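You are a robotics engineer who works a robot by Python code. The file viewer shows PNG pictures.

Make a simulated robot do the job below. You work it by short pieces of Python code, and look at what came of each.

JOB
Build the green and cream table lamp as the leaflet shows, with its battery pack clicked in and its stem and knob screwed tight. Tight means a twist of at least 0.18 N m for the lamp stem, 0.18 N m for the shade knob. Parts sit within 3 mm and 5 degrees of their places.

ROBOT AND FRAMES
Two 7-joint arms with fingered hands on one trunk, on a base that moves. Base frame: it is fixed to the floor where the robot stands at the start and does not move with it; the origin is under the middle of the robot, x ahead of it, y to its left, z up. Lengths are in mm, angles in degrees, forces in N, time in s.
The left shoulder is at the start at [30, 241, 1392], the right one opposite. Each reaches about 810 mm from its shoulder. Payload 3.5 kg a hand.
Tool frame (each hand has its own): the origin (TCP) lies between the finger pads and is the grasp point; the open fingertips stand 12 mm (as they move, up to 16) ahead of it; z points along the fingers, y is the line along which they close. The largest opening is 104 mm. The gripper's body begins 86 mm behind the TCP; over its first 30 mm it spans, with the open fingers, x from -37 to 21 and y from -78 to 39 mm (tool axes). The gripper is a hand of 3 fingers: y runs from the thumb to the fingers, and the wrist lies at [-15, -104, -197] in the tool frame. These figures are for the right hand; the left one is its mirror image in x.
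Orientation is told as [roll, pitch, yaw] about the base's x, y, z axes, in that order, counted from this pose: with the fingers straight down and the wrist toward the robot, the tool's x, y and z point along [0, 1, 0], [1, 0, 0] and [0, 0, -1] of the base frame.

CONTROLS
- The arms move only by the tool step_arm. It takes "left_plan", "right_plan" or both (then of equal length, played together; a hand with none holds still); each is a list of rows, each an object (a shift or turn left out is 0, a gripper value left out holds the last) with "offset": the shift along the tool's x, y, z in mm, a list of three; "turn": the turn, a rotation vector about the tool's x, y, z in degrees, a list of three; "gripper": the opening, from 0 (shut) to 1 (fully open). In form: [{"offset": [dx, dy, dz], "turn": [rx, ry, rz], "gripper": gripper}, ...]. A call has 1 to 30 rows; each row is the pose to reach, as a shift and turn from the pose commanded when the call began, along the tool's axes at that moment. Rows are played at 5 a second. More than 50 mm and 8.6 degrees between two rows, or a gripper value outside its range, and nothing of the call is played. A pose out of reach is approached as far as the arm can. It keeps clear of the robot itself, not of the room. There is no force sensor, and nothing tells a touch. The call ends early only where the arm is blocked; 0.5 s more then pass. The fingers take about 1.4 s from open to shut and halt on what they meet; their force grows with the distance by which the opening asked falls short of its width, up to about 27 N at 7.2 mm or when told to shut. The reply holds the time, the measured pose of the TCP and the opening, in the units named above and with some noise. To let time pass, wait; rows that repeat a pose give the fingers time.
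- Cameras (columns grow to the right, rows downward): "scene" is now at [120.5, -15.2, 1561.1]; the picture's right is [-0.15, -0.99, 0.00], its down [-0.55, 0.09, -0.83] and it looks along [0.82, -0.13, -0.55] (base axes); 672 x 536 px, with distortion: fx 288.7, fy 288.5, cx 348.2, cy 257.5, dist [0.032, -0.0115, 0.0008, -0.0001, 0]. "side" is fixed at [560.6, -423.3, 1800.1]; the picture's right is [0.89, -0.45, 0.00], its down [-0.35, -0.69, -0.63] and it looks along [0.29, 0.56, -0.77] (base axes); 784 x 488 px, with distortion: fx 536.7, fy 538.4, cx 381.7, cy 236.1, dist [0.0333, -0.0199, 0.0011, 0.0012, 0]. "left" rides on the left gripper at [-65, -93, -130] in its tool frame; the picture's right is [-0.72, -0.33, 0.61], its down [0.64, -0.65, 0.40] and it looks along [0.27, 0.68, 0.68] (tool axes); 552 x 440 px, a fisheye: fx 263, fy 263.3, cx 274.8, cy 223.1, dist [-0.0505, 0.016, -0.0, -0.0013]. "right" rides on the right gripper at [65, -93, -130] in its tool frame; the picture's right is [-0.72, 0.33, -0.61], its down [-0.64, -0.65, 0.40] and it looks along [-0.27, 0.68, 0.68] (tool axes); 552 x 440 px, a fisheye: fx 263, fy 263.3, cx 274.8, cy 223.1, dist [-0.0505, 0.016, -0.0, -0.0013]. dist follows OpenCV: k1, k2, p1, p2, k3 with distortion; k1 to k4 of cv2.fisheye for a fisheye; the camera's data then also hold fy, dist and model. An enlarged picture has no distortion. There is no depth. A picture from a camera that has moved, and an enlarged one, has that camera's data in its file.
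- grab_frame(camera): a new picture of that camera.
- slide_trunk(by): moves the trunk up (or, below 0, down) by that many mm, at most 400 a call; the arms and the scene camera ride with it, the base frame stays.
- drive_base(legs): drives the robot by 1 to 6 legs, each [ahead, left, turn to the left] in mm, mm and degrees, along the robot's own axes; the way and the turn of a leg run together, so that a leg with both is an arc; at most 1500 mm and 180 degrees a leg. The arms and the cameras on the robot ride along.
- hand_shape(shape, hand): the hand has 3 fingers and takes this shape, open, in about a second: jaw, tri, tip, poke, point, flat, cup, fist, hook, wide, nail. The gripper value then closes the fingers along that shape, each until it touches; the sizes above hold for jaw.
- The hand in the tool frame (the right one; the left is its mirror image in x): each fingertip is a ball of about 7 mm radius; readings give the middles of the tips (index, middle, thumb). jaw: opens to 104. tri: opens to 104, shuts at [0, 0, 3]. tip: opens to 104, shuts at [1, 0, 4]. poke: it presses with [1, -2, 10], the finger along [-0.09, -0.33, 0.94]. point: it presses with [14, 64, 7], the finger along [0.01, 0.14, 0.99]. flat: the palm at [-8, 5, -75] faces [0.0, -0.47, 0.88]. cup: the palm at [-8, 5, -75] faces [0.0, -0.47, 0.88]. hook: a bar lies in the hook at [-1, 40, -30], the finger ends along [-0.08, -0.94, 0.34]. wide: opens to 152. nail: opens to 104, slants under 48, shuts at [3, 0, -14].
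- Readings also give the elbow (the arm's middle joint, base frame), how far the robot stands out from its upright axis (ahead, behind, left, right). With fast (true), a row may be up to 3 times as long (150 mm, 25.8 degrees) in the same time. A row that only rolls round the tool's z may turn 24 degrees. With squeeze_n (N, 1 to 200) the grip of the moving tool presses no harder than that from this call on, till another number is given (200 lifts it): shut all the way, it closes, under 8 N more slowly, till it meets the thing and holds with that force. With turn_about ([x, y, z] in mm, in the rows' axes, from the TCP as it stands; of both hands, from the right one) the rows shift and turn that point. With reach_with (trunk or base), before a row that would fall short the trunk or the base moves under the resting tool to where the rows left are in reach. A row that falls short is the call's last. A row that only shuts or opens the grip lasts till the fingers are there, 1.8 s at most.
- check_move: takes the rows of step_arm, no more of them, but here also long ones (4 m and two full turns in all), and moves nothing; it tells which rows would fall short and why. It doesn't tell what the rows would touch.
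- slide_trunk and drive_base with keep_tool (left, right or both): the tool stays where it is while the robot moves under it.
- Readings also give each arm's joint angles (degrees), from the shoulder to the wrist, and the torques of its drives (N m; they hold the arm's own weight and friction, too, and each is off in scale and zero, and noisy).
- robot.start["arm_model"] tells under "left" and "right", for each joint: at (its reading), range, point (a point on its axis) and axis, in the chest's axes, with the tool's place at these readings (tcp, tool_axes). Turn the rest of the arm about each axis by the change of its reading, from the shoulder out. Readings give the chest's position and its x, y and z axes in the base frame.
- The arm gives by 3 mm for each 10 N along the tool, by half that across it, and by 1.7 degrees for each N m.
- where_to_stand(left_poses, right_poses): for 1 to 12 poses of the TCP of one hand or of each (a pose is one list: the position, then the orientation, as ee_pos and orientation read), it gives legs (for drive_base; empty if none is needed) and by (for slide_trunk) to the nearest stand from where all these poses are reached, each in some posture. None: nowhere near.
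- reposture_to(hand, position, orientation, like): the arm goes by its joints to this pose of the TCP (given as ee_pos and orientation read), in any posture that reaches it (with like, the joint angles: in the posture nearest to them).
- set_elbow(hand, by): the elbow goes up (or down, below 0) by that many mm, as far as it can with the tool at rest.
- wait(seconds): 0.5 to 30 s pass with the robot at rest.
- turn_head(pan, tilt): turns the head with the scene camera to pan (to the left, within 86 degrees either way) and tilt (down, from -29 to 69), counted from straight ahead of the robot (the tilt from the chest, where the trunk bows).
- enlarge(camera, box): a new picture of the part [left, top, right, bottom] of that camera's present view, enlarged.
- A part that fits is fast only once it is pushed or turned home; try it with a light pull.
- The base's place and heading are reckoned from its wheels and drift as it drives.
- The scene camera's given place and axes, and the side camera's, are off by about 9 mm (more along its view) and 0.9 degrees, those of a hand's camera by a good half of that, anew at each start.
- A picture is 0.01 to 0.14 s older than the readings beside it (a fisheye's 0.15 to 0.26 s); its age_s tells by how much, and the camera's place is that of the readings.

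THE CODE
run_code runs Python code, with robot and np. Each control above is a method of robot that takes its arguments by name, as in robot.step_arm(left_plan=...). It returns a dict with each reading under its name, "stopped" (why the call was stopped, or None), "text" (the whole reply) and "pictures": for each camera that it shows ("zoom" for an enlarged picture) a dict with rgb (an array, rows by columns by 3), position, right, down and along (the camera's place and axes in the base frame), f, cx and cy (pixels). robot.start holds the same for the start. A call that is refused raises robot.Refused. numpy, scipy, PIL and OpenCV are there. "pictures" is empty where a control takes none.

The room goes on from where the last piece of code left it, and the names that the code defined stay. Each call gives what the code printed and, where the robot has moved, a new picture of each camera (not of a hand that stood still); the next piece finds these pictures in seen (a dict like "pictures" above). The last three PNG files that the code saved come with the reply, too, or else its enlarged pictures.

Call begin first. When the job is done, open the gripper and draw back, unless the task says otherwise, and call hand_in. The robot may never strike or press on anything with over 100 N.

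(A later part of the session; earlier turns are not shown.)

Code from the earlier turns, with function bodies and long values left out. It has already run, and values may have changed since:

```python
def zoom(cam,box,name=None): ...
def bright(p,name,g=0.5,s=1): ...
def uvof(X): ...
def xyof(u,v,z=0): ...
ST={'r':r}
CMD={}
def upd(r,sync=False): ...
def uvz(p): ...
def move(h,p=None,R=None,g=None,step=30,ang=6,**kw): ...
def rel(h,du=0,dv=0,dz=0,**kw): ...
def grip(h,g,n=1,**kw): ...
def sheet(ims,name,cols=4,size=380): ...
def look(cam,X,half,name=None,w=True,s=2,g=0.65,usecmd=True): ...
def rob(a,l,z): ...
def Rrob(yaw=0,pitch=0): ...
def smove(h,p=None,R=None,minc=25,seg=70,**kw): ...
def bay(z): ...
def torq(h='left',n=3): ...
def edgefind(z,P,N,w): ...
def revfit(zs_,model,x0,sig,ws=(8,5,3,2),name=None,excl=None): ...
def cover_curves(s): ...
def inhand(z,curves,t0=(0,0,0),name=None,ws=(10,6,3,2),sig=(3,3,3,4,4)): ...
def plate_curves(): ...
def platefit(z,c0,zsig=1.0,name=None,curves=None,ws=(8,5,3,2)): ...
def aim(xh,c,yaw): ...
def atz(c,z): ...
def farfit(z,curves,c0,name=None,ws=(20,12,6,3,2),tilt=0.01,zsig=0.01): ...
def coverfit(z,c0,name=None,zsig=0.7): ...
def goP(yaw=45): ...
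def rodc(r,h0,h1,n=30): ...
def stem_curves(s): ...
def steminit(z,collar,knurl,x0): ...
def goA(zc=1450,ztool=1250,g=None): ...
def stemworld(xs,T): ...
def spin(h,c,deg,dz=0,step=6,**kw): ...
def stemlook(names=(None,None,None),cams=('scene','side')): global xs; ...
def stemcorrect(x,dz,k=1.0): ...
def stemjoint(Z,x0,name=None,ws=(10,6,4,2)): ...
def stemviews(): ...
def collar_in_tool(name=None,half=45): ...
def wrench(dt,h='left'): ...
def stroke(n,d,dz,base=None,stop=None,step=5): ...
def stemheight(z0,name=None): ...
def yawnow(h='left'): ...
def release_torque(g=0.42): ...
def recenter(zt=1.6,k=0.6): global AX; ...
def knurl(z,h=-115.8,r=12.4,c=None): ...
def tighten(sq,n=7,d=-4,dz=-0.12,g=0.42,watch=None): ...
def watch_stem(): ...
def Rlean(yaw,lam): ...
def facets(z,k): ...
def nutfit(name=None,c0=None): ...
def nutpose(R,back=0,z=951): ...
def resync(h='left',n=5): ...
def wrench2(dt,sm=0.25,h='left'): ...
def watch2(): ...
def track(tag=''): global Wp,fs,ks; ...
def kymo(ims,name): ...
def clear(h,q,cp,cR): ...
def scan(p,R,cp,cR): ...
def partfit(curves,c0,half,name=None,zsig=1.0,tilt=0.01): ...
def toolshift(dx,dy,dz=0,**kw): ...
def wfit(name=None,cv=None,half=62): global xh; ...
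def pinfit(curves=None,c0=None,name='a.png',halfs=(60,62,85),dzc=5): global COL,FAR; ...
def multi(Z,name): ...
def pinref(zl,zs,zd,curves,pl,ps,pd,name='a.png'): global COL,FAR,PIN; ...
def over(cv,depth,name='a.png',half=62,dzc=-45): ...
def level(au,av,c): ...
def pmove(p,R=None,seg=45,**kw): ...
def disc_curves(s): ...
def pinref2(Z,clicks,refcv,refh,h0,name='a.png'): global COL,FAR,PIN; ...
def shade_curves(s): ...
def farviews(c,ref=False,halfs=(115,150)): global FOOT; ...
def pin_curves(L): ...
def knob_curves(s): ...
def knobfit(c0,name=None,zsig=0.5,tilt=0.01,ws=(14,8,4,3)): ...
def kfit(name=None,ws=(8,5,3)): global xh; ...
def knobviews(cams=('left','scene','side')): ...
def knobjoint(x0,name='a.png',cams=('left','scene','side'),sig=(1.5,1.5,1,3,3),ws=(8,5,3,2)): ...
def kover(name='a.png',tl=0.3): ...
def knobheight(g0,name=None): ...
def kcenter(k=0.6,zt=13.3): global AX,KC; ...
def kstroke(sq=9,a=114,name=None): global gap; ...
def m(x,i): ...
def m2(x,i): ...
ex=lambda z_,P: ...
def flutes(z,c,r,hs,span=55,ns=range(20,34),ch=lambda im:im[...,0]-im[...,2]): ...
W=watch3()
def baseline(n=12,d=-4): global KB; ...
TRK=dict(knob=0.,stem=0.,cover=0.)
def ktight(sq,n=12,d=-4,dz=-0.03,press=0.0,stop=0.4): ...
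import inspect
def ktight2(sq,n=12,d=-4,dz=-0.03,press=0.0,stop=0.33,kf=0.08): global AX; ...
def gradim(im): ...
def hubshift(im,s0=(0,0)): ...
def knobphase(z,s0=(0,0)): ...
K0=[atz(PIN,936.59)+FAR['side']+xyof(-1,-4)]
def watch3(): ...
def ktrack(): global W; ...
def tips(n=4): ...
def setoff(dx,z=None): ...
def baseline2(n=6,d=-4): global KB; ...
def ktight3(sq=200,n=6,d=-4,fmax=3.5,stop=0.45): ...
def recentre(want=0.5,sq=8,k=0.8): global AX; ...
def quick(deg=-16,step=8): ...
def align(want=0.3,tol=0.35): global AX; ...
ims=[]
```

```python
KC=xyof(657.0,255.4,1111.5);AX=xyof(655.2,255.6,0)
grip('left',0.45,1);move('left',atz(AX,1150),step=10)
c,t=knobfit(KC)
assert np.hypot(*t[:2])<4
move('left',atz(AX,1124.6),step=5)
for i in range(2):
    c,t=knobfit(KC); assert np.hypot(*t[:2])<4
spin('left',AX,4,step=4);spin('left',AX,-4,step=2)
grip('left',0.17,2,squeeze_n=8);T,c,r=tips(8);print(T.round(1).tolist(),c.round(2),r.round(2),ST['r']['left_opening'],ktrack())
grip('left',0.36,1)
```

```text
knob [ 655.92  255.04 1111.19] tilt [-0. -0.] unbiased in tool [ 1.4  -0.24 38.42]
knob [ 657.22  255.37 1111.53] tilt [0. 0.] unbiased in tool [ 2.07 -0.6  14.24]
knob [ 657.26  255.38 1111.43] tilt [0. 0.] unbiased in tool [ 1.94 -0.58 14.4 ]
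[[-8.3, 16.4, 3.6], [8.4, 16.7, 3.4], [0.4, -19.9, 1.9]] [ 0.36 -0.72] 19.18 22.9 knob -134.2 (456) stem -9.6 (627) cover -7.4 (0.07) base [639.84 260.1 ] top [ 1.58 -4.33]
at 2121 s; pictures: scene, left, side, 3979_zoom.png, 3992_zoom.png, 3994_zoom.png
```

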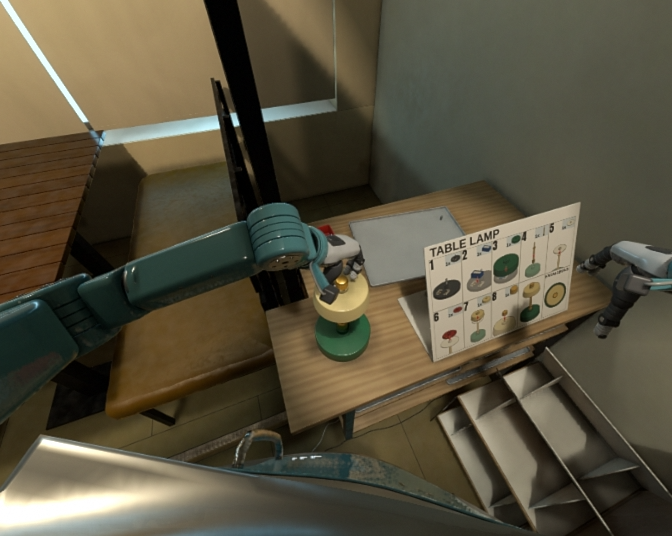

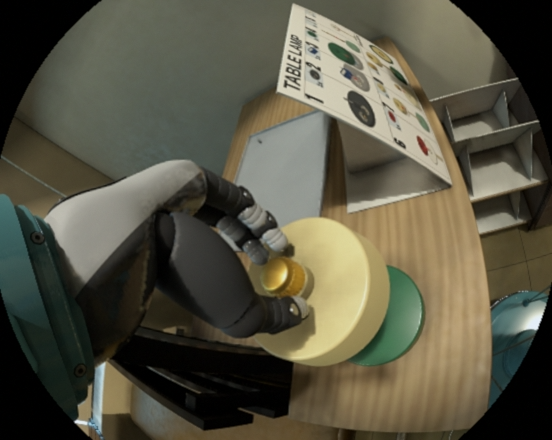

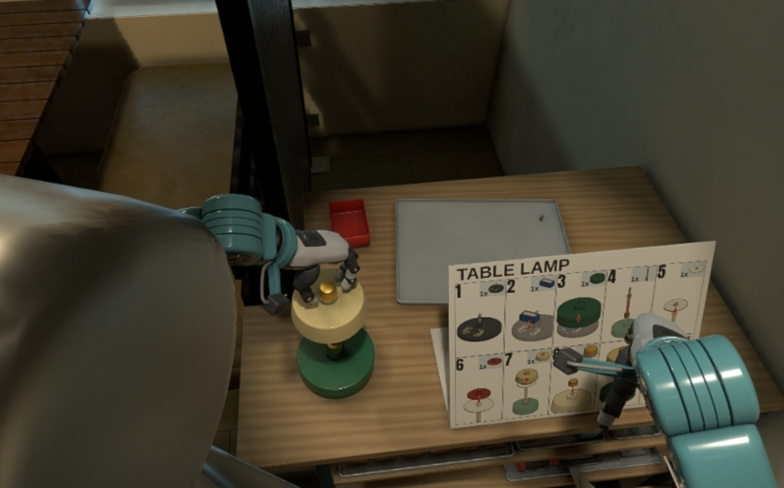

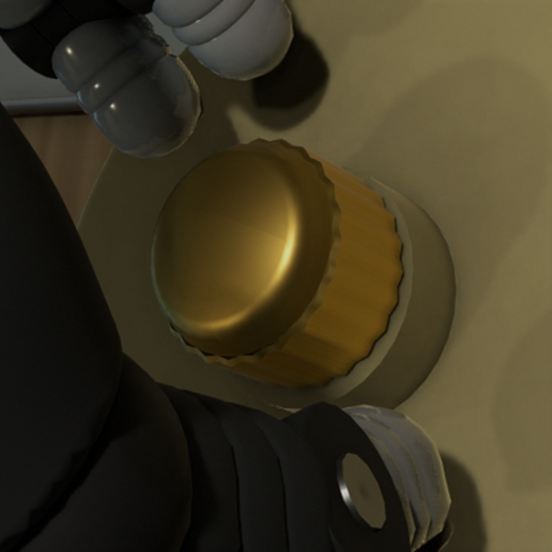

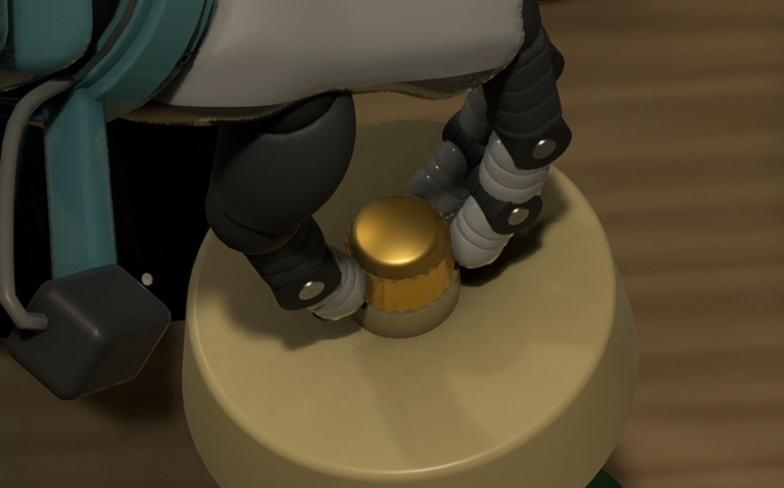

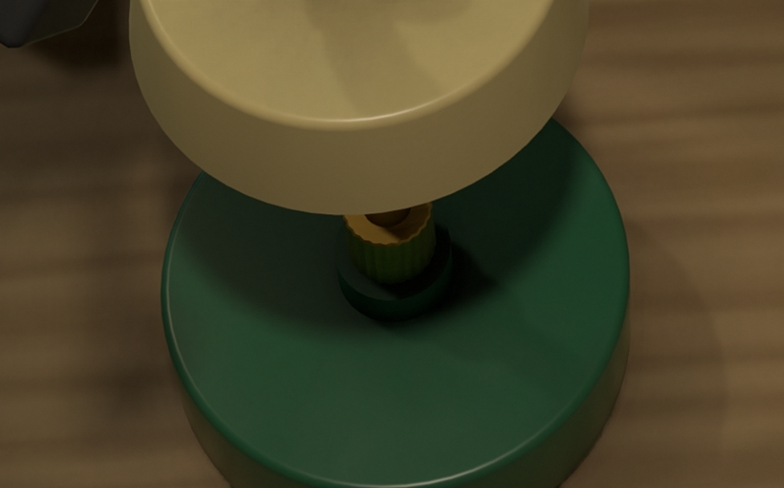

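```python
AX=atz(CMD['left'][0]+CMD['left'][1]@[1.0,-0.6,0],0);setoff(1.0,1123.8)
def ktight4(g=0.125,n=8,d=-3,fmax=3.8,stop=0.4):
    Bf,Q=KB;grip('left',g,2,squeeze_n=200);T,c,r=tips(3);print('shut',c.round(1),r.round(1),ST['r']['left_opening'],ktrack());out=[];ims=[];D0=W['d'].copy()
    assert 16<r<21 and np.hypot(*c)<4
    for i in range(n):
        r=spin('left',AX,d,step=1.5);t2=torq(n=2);w=wrench(t2-Bf[i]);out.append(w);s=ktrack();ims.append(W['zk']['rgb']);T,c,rr=tips(2)
        print(i,w,'Ftool',(xyof(w[0],w[1],0)@CMD['left'][1])[:2].round(1),'dt',(t2-Bf[i])[4:].round(2),s,'c',c.round(1),rr.round(1),'dq',abs(np.array(r['left_joint angles'])-Q[i]).max().round(1))
        if abs(w[3])>stop or np.hypot(*w[:2])>fmax or np.hypot(*(W['d'][:2]-D0[:2]))>0.6 or not -1.2<c[0]<3.4: break
    assert 16<rr<21 and np.hypot(*c)<7,'knob not in the grip'
    t1=torq(n=2);grip('left',0.36,1);t2=torq(n=2);print('release',wrench(t1-t2),ktrack())
    sheet([(255*(i/255.)**0.65).astype(np.uint8)[100:400,200:600] for i in ims],'a.png',cols=4,size=400)
    spin('left',AX,-d*len(out)+8,step=6);spin('left',AX,-8,step=2)
baseline2(n=9,d=-3);ktight4(n=9)
```

```text
resid [0.05 0.09 0.03 0.02 0.01 0.01 0.01] dq/step [ 0.6  0.4 -0.2 -0.8  2.7  1.4 -3.7]
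shut [1.6 0.7] 18.4 19.4 knob -133.6 (528) stem -9.0 (744) cover -7.2 (0.06) base [639.86 260.09] top [ 1.58 -4.3 ]
0 [-1.8  -2.6  -2.4  -0.04] Ftool [-1.5 -2.8] dt [-0.71  0.45  0.03] knob -133.7 (456) stem -9.2 (805) cover -7.3 (0.06) base [639.86 260.11] top [ 1.61 -4.29] c [1.1 0.5] 18.3 dq 0.5
1 [-2.2  -0.7  -1.6   0.06] Ftool [ 0.3 -2.3] dt [-0.2   0.61  0.03] knob -133.2 (442) stem -9.2 (754) cover -7.4 (0.05) base [639.89 260.11] top [ 1.62 -4.32] c [0.4 0.8] 17.7 dq 0.5
2 [-2.7  -0.2  -2.2   0.11] Ftool [ 0.8 -2.6] dt [-0.11  0.82  0.01] knob -135.9 (492) stem -9.0 (707) cover -7.1 (0.05) base [639.92 260.1 ] top [ 1.73 -4.32] c [0.4 0.6] 17.9 dq 0.5
3 [-3.3  -0.5  -2.5   0.15] Ftool [ 0.5 -3.3] dt [-0.14  0.95 -0.01] knob -137.8 (452) stem -9.3 (673) cover -6.9 (0.05) base [639.95 260.11] top [ 1.72 -4.31] c [0.4 0.6] 17.9 dq 0.4
4 [-1.1   0.   -0.4   0.12] Ftool [ 0.3 -1.1] dt [ 0.02  0.29 -0.06] knob -138.2 (469) stem -9.2 (688) cover -7.1 (0.06) base [639.94 260.12] top [ 1.7  -4.31] c [-0.   1.9] 17.6 dq 0.4
5 [-2.6   0.9   0.2   0.14] Ftool [ 1.4 -2.4] dt [ 0.19  0.5  -0.04] knob -139.1 (440) stem -9.2 (752) cover -7.4 (0.04) base [639.95 260.1 ] top [ 1.72 -4.37] c [-0.5  1.3] 17.7 dq 0.3
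6 [0.3  2.8  0.   0.24] Ftool [2.7 0.7] dt [ 0.71  0.03 -0.08] knob -139.6 (414) stem -9.5 (711) cover -7.8 (0.06) base [639.96 260.1 ] top [ 1.7  -4.34] c [-0.   1.1] 17.9 dq 0.6
7 [-1.    3.2   0.3   0.26] Ftool [ 3.3 -0.7] dt [ 0.83  0.25 -0.04] knob -140.3 (390) stem -9.7 (619) cover -7.8 (0.06) base [639.96 260.09] top [ 1.76 -4.39] c [-0.3  1. ] 18.0 dq 0.5
8 [0.5  3.4  0.1  0.31] Ftool [3.4 0.7] dt [ 0.89 -0.03 -0.1 ] knob -140.8 (438) stem -10.6 (608) cover -7.8 (0.05) base [639.96 260.08] top [ 1.73 -4.43] c [-2.   0.6] 18.0 dq 1.1
release [ 1.9  4.7 -0.3  0.2] knob -141.3 (435) stem -11.7 (535) cover -8.5 (0.07) base [640.58 259.73] top [ 2.42 -4.7 ]
at 2181 s; pictures: scene, side, a.png
```

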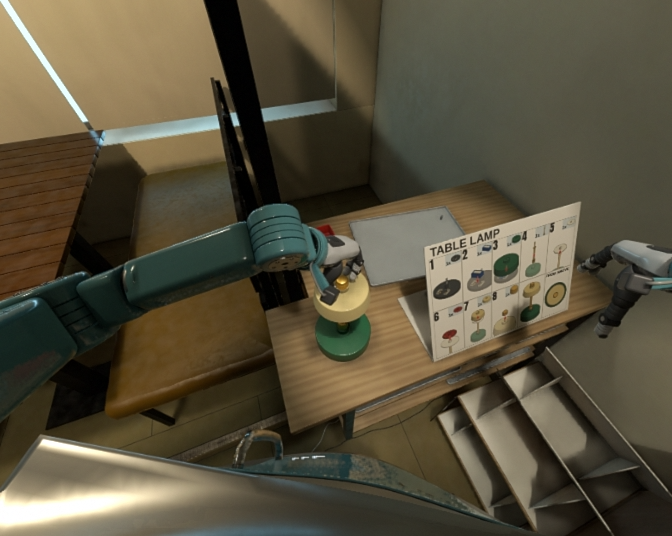

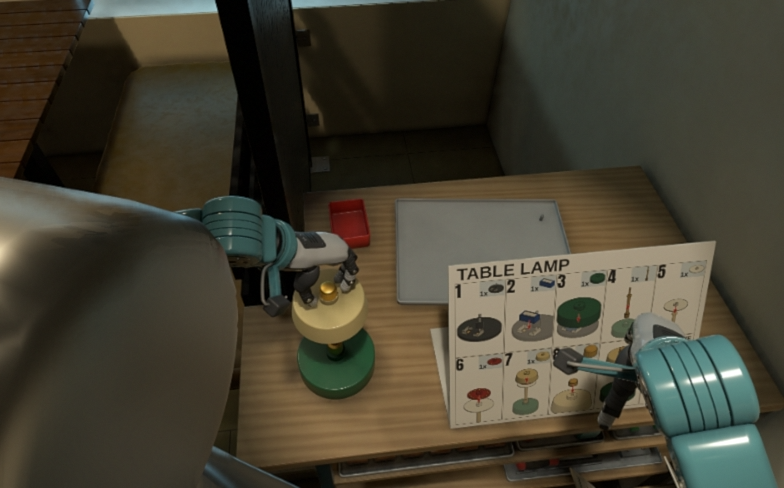

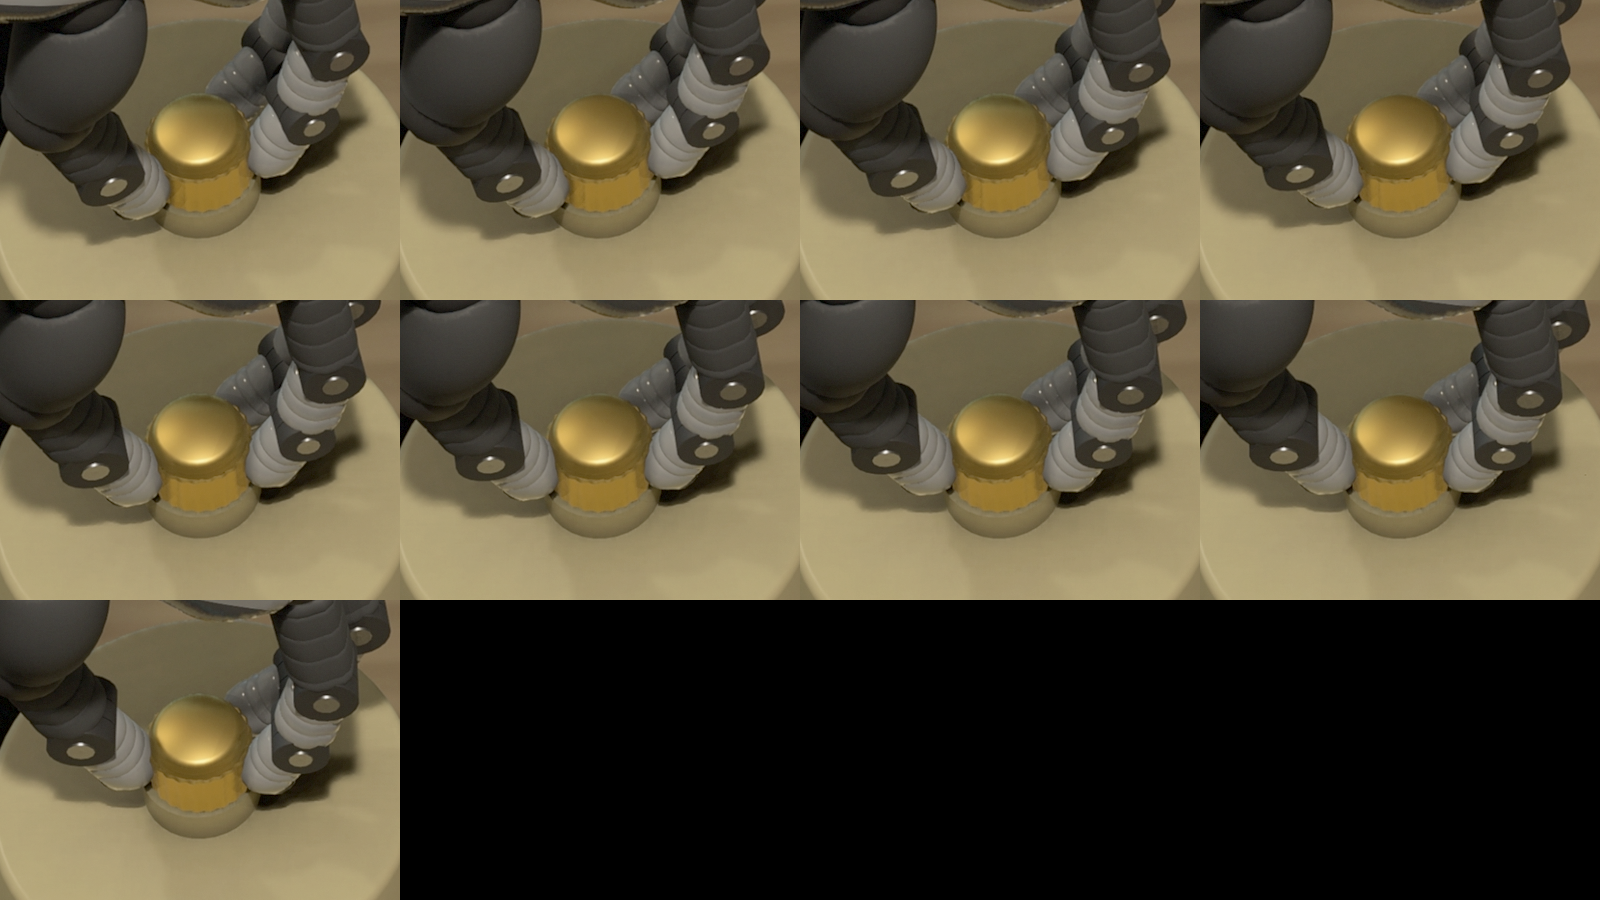

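```python
AX=AX+xyof(0.7,-0.3,0)+atz(CMD['left'][1]@[0,-0.4,0],0);setoff(1.5,1123.8)
baseline2(n=9,d=-3);Wd=W['d'].copy();ktight4(n=9)
print('lamp moved',uvof((W['d']-Wd)[:2]))
```

```text
resid [0.05 0.07 0.02 0.02 0.01 0.01 0.  ] dq/step [ 0.6  0.4 -0.2 -0.8  2.7  1.4 -3.7]
shut [0.7 2. ] 17.8 18.0 knob -141.1 (570) stem -11.3 (404) cover -8.4 (0.05) base [640.57 259.74] top [ 2.29 -4.65]
0 [ 2.2  -1.6  -3.1  -0.01] Ftool [-2.4  1.2] dt [-0.45 -0.23 -0.07] knob -140.8 (516) stem -11.6 (462) cover -8.6 (0.07) base [640.57 259.74] top [ 2.27 -4.65] c [0.8 1.8] 17.9 dq 0.5
1 [ 3.1 -1.8 -3.3  0.1] Ftool [-2.9  2.1] dt [-0.44 -0.4  -0.19] knob -141.2 (500) stem -11.8 (452) cover -8.3 (0.07) base [640.55 259.76] top [ 2.26 -4.66] c [1.4 1.7] 17.8 dq 0.7
2 [-0.   -0.8  -2.8   0.19] Ftool [-0.7 -0.3] dt [-0.21  0.28 -0.14] knob -142.0 (557) stem -12.5 (459) cover -8.7 (0.07) base [640.52 259.78] top [ 2.28 -4.67] c [1.5 1.8] 17.7 dq 0.7
3 [ 1.5   3.4  -0.8   0.12] Ftool [2.8 2.5] dt [ 0.9  -0.01  0.04] knob -141.9 (449) stem -12.7 (481) cover -8.6 (0.07) base [640.52 259.74] top [ 2.29 -4.79] c [2.3 1.8] 18.2 dq 0.2
4 [ 2.2   3.9  -2.    0.03] Ftool [3.2 3.1] dt [ 0.89 -0.07  0.1 ] knob -141.4 (490) stem -12.2 (466) cover -8.8 (0.07) base [640.48 259.71] top [ 2.14 -4.92] c [-0.3  1.7] 17.7 dq 0.6
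release [ 1.9   3.7  -2.    0.04] knob -141.5 (455) stem -11.9 (492) cover -8.7 (0.04) base [640.44 259.72] top [ 2.26 -4.74]
lamp moved [-0.16 -0.05]
at 2230 s; pictures: scene, side, a.png
```

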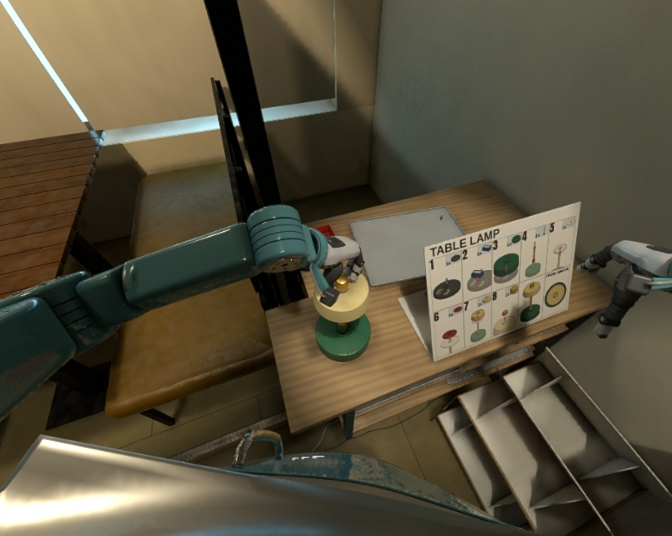

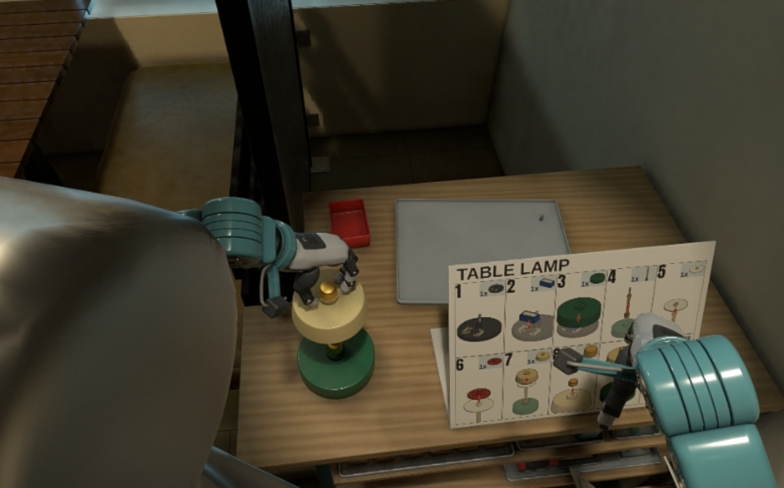

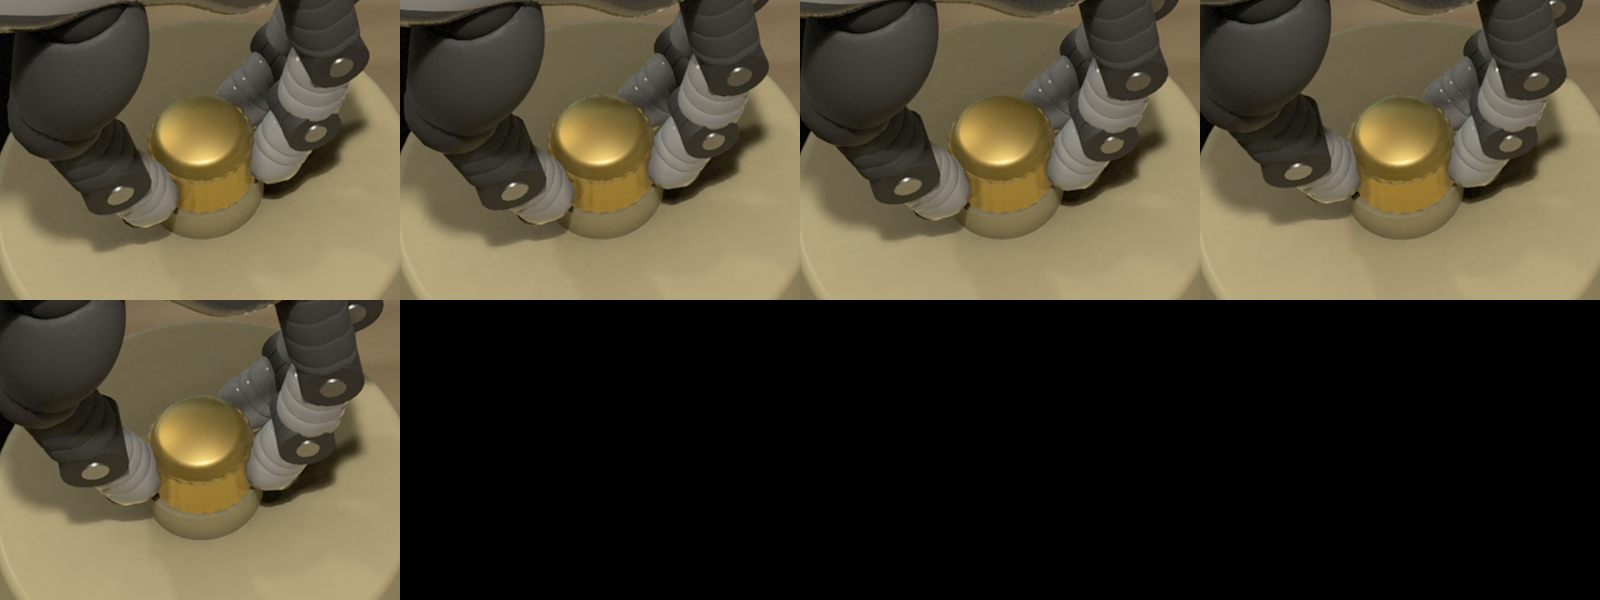

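```python
for k,(off,dy) in enumerate([(1.7,0.6),(1.4,0.0),(1.8,0.0)]):
    dd=W['d']-Wd;Wd=W['d'].copy();assert np.linalg.norm(dd)<2 and W['c']>0.9
    AX=AX+atz(dd,0)+atz(CMD['left'][1]@[0,dy,0],0);setoff(off,1123.8);spin('left',AX,8,step=4);spin('left',AX,-8,step=2)
    ktight4(n=9,fmax=4.0)
```

```text
shut [2.8 1.7] 17.6 21.5 knob -140.8 (598) stem -11.6 (517) cover -8.7 (0.07) base [640.44 259.73] top [ 2.18 -4.71]
0 [ 0.1  -3.1  -0.5  -0.01] Ftool [-2.8 -1.3] dt [-0.74 -0.08 -0.08] knob -140.9 (584) stem -11.0 (493) cover -8.7 (0.05) base [640.44 259.74] top [ 2.17 -4.69] c [2.7 2.1] 17.3 dq 0.4
1 [-1.2  -4.2   0.2   0.02] Ftool [-3.3 -2.8] dt [-1.02 -0.01 -0.16] knob -141.5 (505) stem -11.7 (443) cover -8.9 (0.07) base [640.44 259.78] top [ 2.2  -4.59] c [3.6 0.8] 18.2 dq 0.8
release [-0.8  -4.9   0.3   0.09] knob -142.2 (508) stem -11.5 (543) cover -8.8 (0.07) base [640.4  259.78] top [ 2.23 -4.64]
shut [2.2 0.3] 18.3 19.0 knob -141.6 (566) stem -11.3 (379) cover -8.7 (0.07) base [640.38 259.8 ] top [ 2.1 -4.6]
0 [ 0.9   0.1  -0.4   0.01] Ftool [-0.3  0.8] dt [ 0.   -0.17 -0.05] knob -141.8 (500) stem -11.3 (535) cover -8.9 (0.06) base [640.37 259.81] top [ 2.11 -4.65] c [1.9 0.7] 17.5 dq 0.7
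1 [ 2.9 -1.4 -0.4  0.1] Ftool [-2.5  2.1] dt [-0.2  -0.55 -0.17] knob -142.4 (510) stem -11.5 (409) cover -8.9 (0.06) base [640.34 259.82] top [ 2.11 -4.61] c [1.9 0.4] 17.8 dq 0.8
2 [ 2.7  -2.1  -0.5   0.13] Ftool [-2.9  1.8] dt [-0.36 -0.51 -0.21] knob -142.7 (502) stem -12.0 (606) cover -8.9 (0.07) base [640.29 259.84] top [ 2.07 -4.57] c [3.1 1.3] 18.0 dq 1.2
3 [ 0.9  5.3  3.2 -0. ] Ftool [4.8 2.5] dt [ 1.34 -0.31  0.15] knob -151.2 (331) stem -12.6 (896) cover -8.0 (0.05) base [639.96 258.61] top [ 1.7  -4.37] c [-3.2  0.1] 16.2 dq 0.8
release [ 0.6   5.7   2.   -0.01] knob -156.5 (483) stem -11.9 (676) cover -8.2 (0.05) base [639.52 259.77] top [ 1.33 -4.7 ]
shut [2.1 1.3] 17.4 18.8 knob -156.0 (664) stem -11.6 (783) cover -8.4 (0.06) base [639.5  259.81] top [ 1.25 -4.64]
0 [ 1.3  -1.2  -1.   -0.01] Ftool [-1.7  0.6] dt [-0.26 -0.26 -0.05] knob -156.3 (585) stem -11.5 (722) cover -8.4 (0.06) base [639.5 259.8] top [ 1.25 -4.65] c [2.1 1.1] 17.7 dq 1.0
1 [-0.4  -0.8   0.1   0.08] Ftool [-0.6 -0.7] dt [-0.17  0.03 -0.09] knob -156.5 (516) stem -11.5 (740) cover -8.2 (0.05) base [639.49 259.82] top [ 1.25 -4.66] c [3.8 1.4] 17.8 dq 1.3
release [ 0.1  -0.6  -0.4   0.11] knob -156.9 (528) stem -11.5 (682) cover -8.1 (0.05) base [639.5  259.81] top [ 1.35 -4.67]
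at 2285 s; pictures: scene, side, a.png
```

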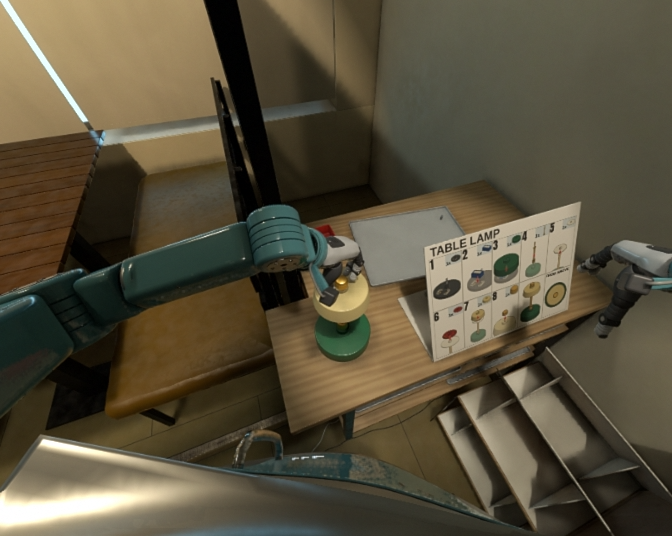

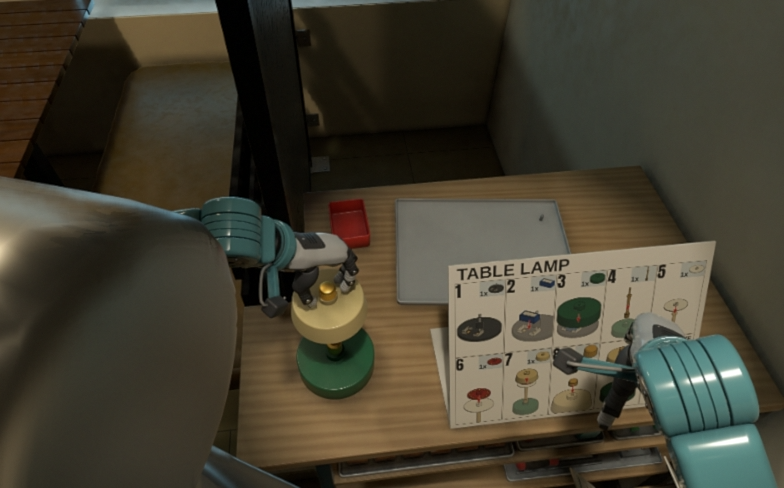

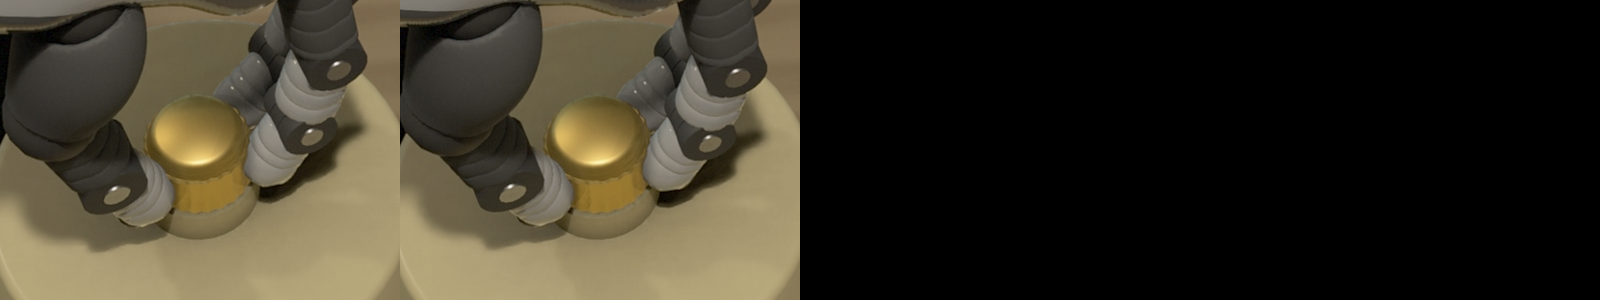

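```python
TRK['knob']+=15
def ktrack():
    global W
    W2=watch3()
    if W2['c']<0.9 or abs(W2['knob'][24])<340: W['d']=W2['d'];return f"(poor fit {W2['c']:.2f} {abs(W2['knob'][24]):.0f}) top {uvof(W2['d']).round(2)}"
    dk=np.degrees(np.angle(W2['knob'][24]/W['knob'][24]))/24;TRK['knob']+=dk
    TRK['stem']+=np.degrees(np.angle(W2['stem']/W['stem']))/26;TRK['cover']+=np.degrees(np.angle(W2['cover']/W['cover']))/64;W=W2
    return f"knob {TRK['knob']:.1f} stem {TRK['stem']:.1f} cover {TRK['cover']:.1f} top {uvof(W['d']).round(2)}"
def baseline3(n=16,d=-3):
    global KB3
    spin('left',AX,8,step=4);spin('left',AX,-8,step=2);B=[];Y=[]
    for i in range(n):
        r=spin('left',AX,d,step=1.5);B.append(torq(n=2));Y.append(yawnow('left'))
    spin('left',AX,-d*n+8,step=6);spin('left',AX,-8,step=2)
    B=np.array(B);KB3=[np.polyfit(Y,B[:,j],3) for j in range(7)];print('resid',(B-np.array([np.polyval(p,Y) for p in KB3]).T).std(0).round(3))
def goyaw(y):
    spin('left',AX,y+6-yawnow('left')+1e-3,step=5);spin('left',AX,-6,step=2)
def stroke(y0,off=1.2,g=0.125,n=7,d=-3,fmax=4.0):
    global AX
    goyaw(y0);grip('left',0.17,2,squeeze_n=8);T,c,r=tips(6);grip('left',0.36,1)
    assert 17<r<21 and np.hypot(*c)<5,('knob not in the grip',c,r)
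    AX=0.3*AX+0.7*atz(CMD['left'][0]+CMD['left'][1]@[c[0],c[1]-0.3,0],0);setoff(off,1123.8);goyaw(y0)
    grip('left',g,2,squeeze_n=200);T,c0,r=tips(3);print('yaw',y0,'felt',c.round(1),'shut',c0.round(1),r.round(1),ktrack());D0=W['d'].copy()
    assert 16<r<21 and np.hypot(*c0)<5
    for i in range(n):
        spin('left',AX,d,step=1.5);t2=torq(n=2);y=yawnow('left');w=wrench(t2-[np.polyval(p,y) for p in KB3]);s=ktrack();T,c,rr=tips(2)
        print(' ',i,'Mz',w[3],'Ftool',(xyof(w[0],w[1],0)@CMD['left'][1])[:2].round(1),w[2],s,'c',c.round(1),rr.round(1))
        if abs(w[3])>0.4 or np.hypot(*w[:2])>fmax or np.hypot(*(W['d'][:2]-D0[:2]))>0.6 or not -1.4<c[0]<3.8: break
    assert 15<rr<21 and np.hypot(*c)<7,'knob not in the grip'
    t1=torq(n=2);grip('left',0.36,1);t2=torq(n=2);print('  release',wrench(t1-t2),ktrack())
dd=W['d']-Wd;AX=AX+atz(dd,0);setoff(1.2,1123.8);print(ktrack());baseline3()
for y0 in (21,12): stroke(y0)
```

```text
knob -142.0 stem -11.7 cover -8.4 top [ 1.36 -4.67]
resid [0.06 0.14 0.03 0.03 0.01 0.01 0.01]
yaw 21 felt [1.5 0.6] shut [1.6 2.4] 17.8 (poor fit 0.87 484) top [ 1.32 -4.65]
  0 Mz -0.017 Ftool [0.7 0.1] 0.1 (poor fit 0.88 497) top [ 1.3  -4.67] c [0.1 1.8] 17.5
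  1 Mz 0.015 Ftool [2.2 1. ] 0.5 (poor fit 0.89 475) top [ 1.31 -4.7 ] c [0.5 1.9] 17.3
  2 Mz 0.164 Ftool [ 1.2 -2.3] 0.3 (poor fit 0.89 494) top [ 1.34 -4.74] c [0.3 2.1] 17.3
  3 Mz 0.245 Ftool [ 1.4 -2.4] 0.5 (poor fit 0.74 479) top [ 1.34 -4.77] c [0.4 2.2] 17.3
  4 Mz 0.292 Ftool [ 4.  -0.6] 0.2 (poor fit 0.86 440) top [ 1.36 -4.77] c [-0.6  1.7] 17.3
  release [-1.2   4.1   0.3   0.26] knob -143.4 stem -12.5 cover -8.7 top [ 1.42 -4.7 ]
yaw 12 felt [0.7 1.8] shut [2.  0.9] 18.2 (poor fit 0.65 511) top [ 1.34 -4.74]
  0 Mz 0.006 Ftool [1.3 0.7] -0.8 (poor fit 0.56 459) top [ 1.29 -4.73] c [2.1 0.6] 18.0
  1 Mz 0.143 Ftool [ 0.6 -0.1] -0.1 (poor fit 0.51 428) top [ 1.3  -4.74] c [2.6 0.6] 18.2
  2 Mz 0.162 Ftool [0.2 0.1] -0.3 (poor fit 0.46 378) top [ 1.29 -4.73] c [2.5 0.7] 18.1
  3 Mz 0.297 Ftool [0.7 0.4] -5.0 (poor fit 0.39 318) top [ 1.39 -4.74] c [2.1 1.1] 17.5
  4 Mz 0.305 Ftool [0.9 0.5] -3.3 (poor fit 0.33 289) top [ 1.34 -4.74] c [2.4 1.2] 17.7
  5 Mz 0.265 Ftool [1.1 0.1] -2.7 (poor fit 0.28 509) top [ 1.34 -4.74] c [2.4 1.2] 17.7
  6 Mz 0.146 Ftool [-2.3 -0.4] -3.2 (poor fit 0.29 266) top [ 1.59 -4.77] c [3.2 0.7] 17.6
  release [-0.6  -3.2  -2.7   0.14] knob -136.2 stem -14.1 cover -9.4 top [ 1.42 -4.69]
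at 2384 s; pictures: scene, left, side, 4597_zoom.png, 4606_zoom.png, 4608_zoom.png
```

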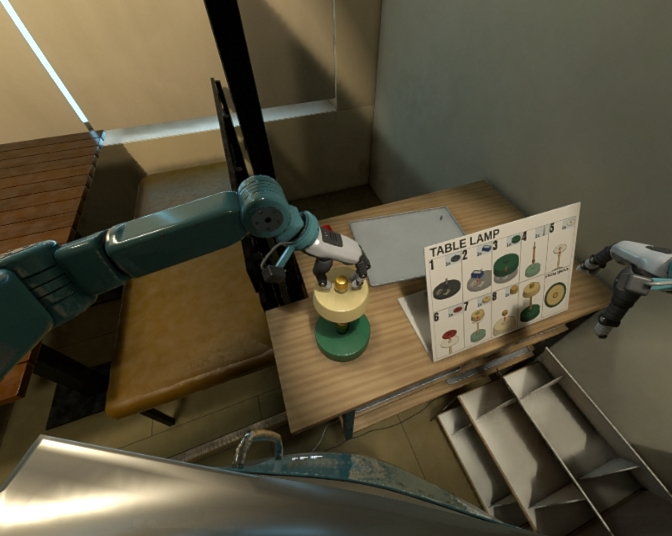

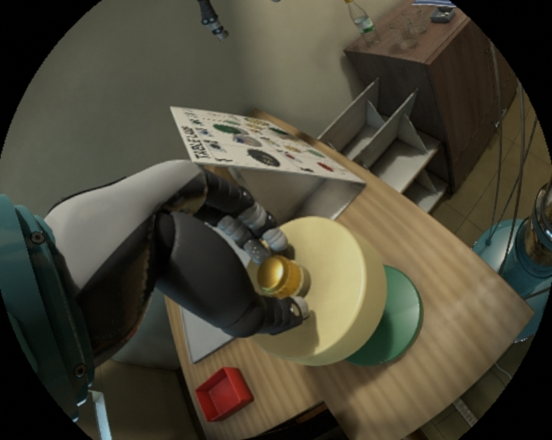

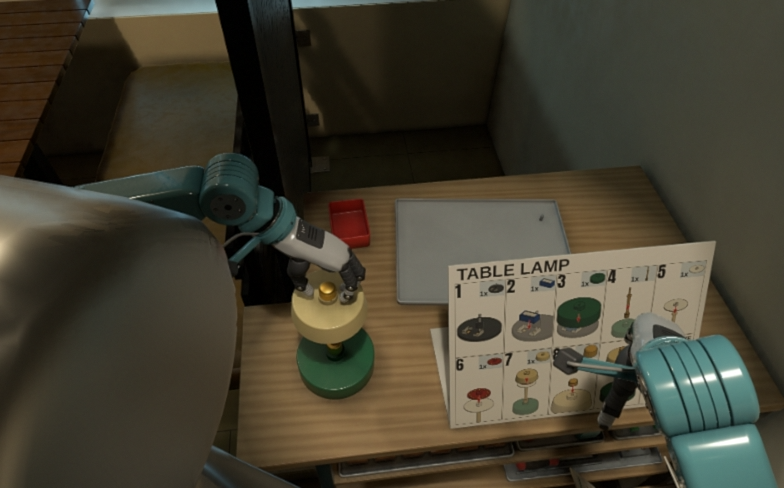

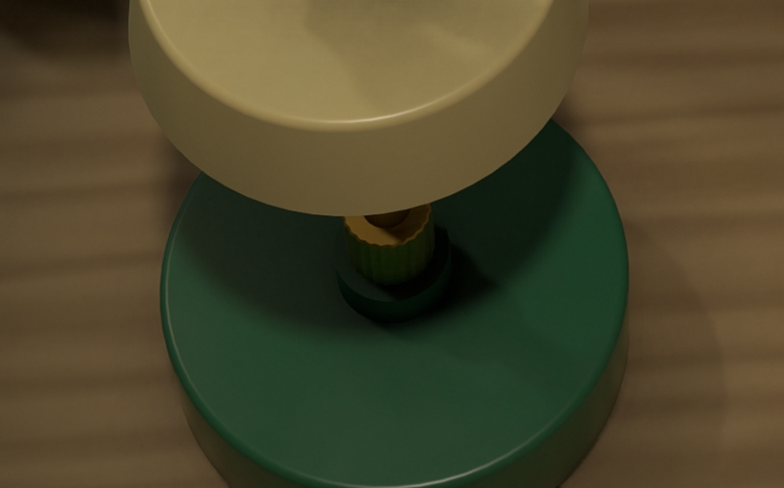

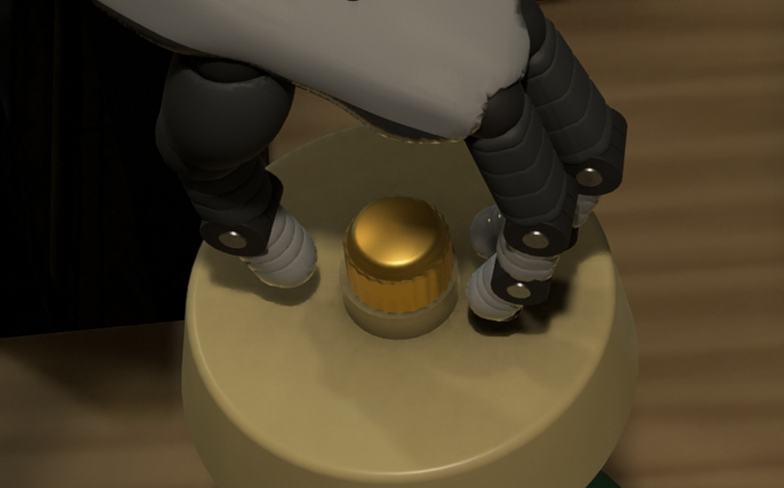

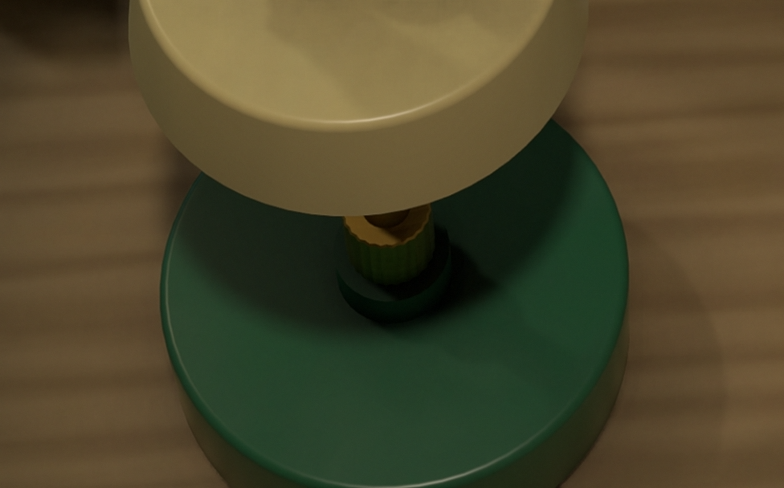

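```python
TRK['knob']-=15
grip('left',0.45,1);rel('left',dz=30,step=5);move('left',atz(CMD['left'][0],1215),step=15)
goyaw(30);print(ktrack())
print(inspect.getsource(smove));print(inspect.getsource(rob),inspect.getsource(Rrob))
print(uvz(CMD['left'][0]),uvz(rob(440,260,1250)))
```

```text
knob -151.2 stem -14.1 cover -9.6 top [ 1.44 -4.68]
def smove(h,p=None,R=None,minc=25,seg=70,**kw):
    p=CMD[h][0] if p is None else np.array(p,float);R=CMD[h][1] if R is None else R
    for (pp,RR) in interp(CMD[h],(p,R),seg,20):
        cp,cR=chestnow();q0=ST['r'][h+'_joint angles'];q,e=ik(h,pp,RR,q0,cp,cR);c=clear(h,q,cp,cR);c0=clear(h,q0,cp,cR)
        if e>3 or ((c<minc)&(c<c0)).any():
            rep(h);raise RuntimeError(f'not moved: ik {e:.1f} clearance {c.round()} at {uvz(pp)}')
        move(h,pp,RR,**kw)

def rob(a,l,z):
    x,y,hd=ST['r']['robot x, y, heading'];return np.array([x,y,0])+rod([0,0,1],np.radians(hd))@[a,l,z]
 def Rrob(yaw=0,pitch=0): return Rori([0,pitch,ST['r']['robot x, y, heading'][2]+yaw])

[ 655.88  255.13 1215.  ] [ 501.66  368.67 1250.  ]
at 2391 s; pictures: scene, left, side, 4616_zoom.png, 4618_zoom.png
```

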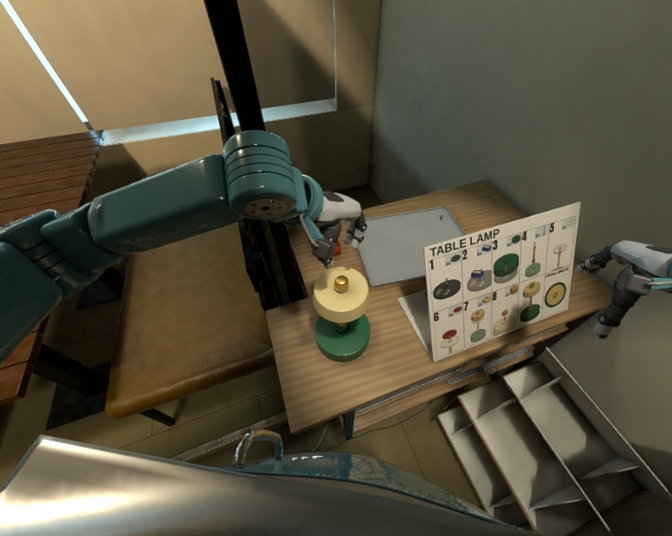

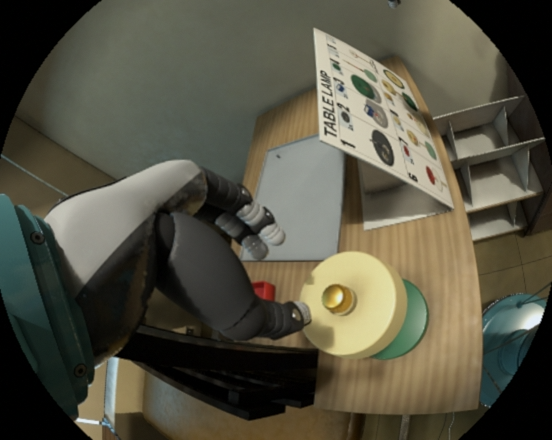

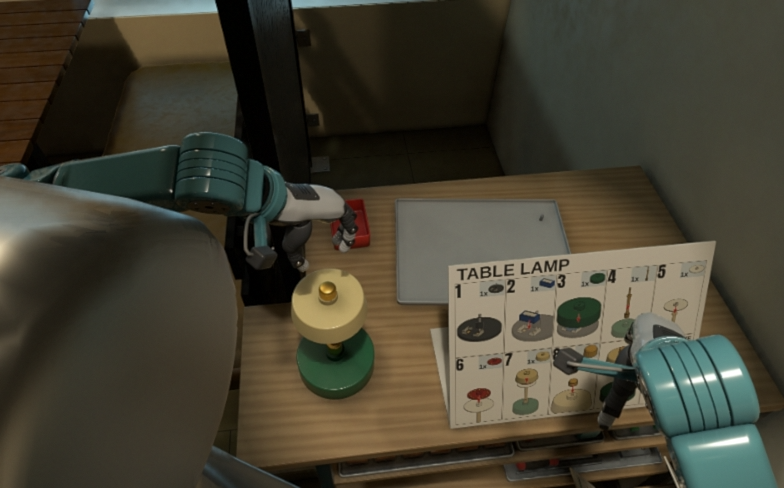

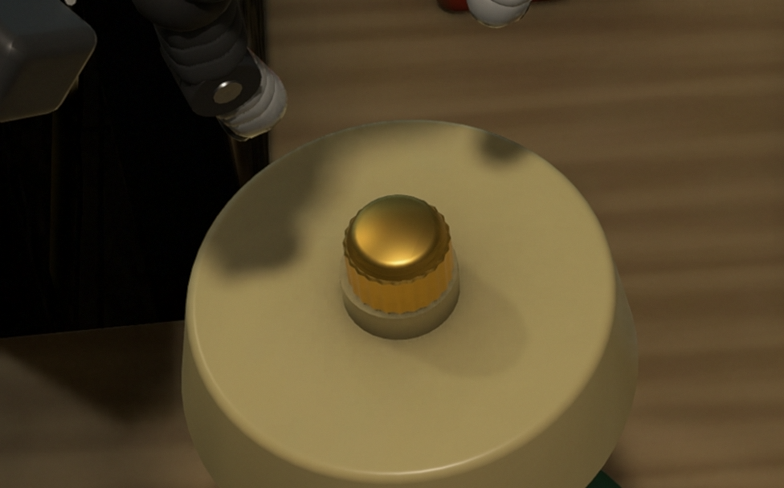

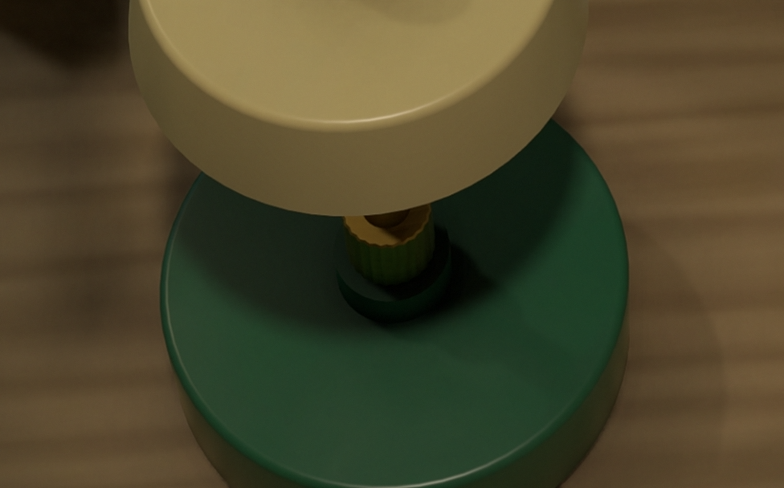

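```python
smove('left',xyof(600,262,1262));smove('left',xyof(520,300,1262),Rrob(-15));grip('left',1.0,2);upd(robot.wait(seconds=3))
print(uvz(CMD['left'][0]),ST['r']['left_opening'],ktrack())
z=zoom('scene',[290,255,395,370]);bright(z,'a.png',0.7,1)
z=zoom('scene',[415,195,595,370]);bright(z,'b.png',0.7,1)
z=look('left',xyof(657,255,1010),140,name='c.png',s=1)
```

```text
[ 520.  300. 1262.] 98.1 knob -151.0 stem -14.1 cover -9.5 top [ 1.44 -4.68]
at 2404 s; pictures: scene, left, side, a.png, b.png, c.png
```

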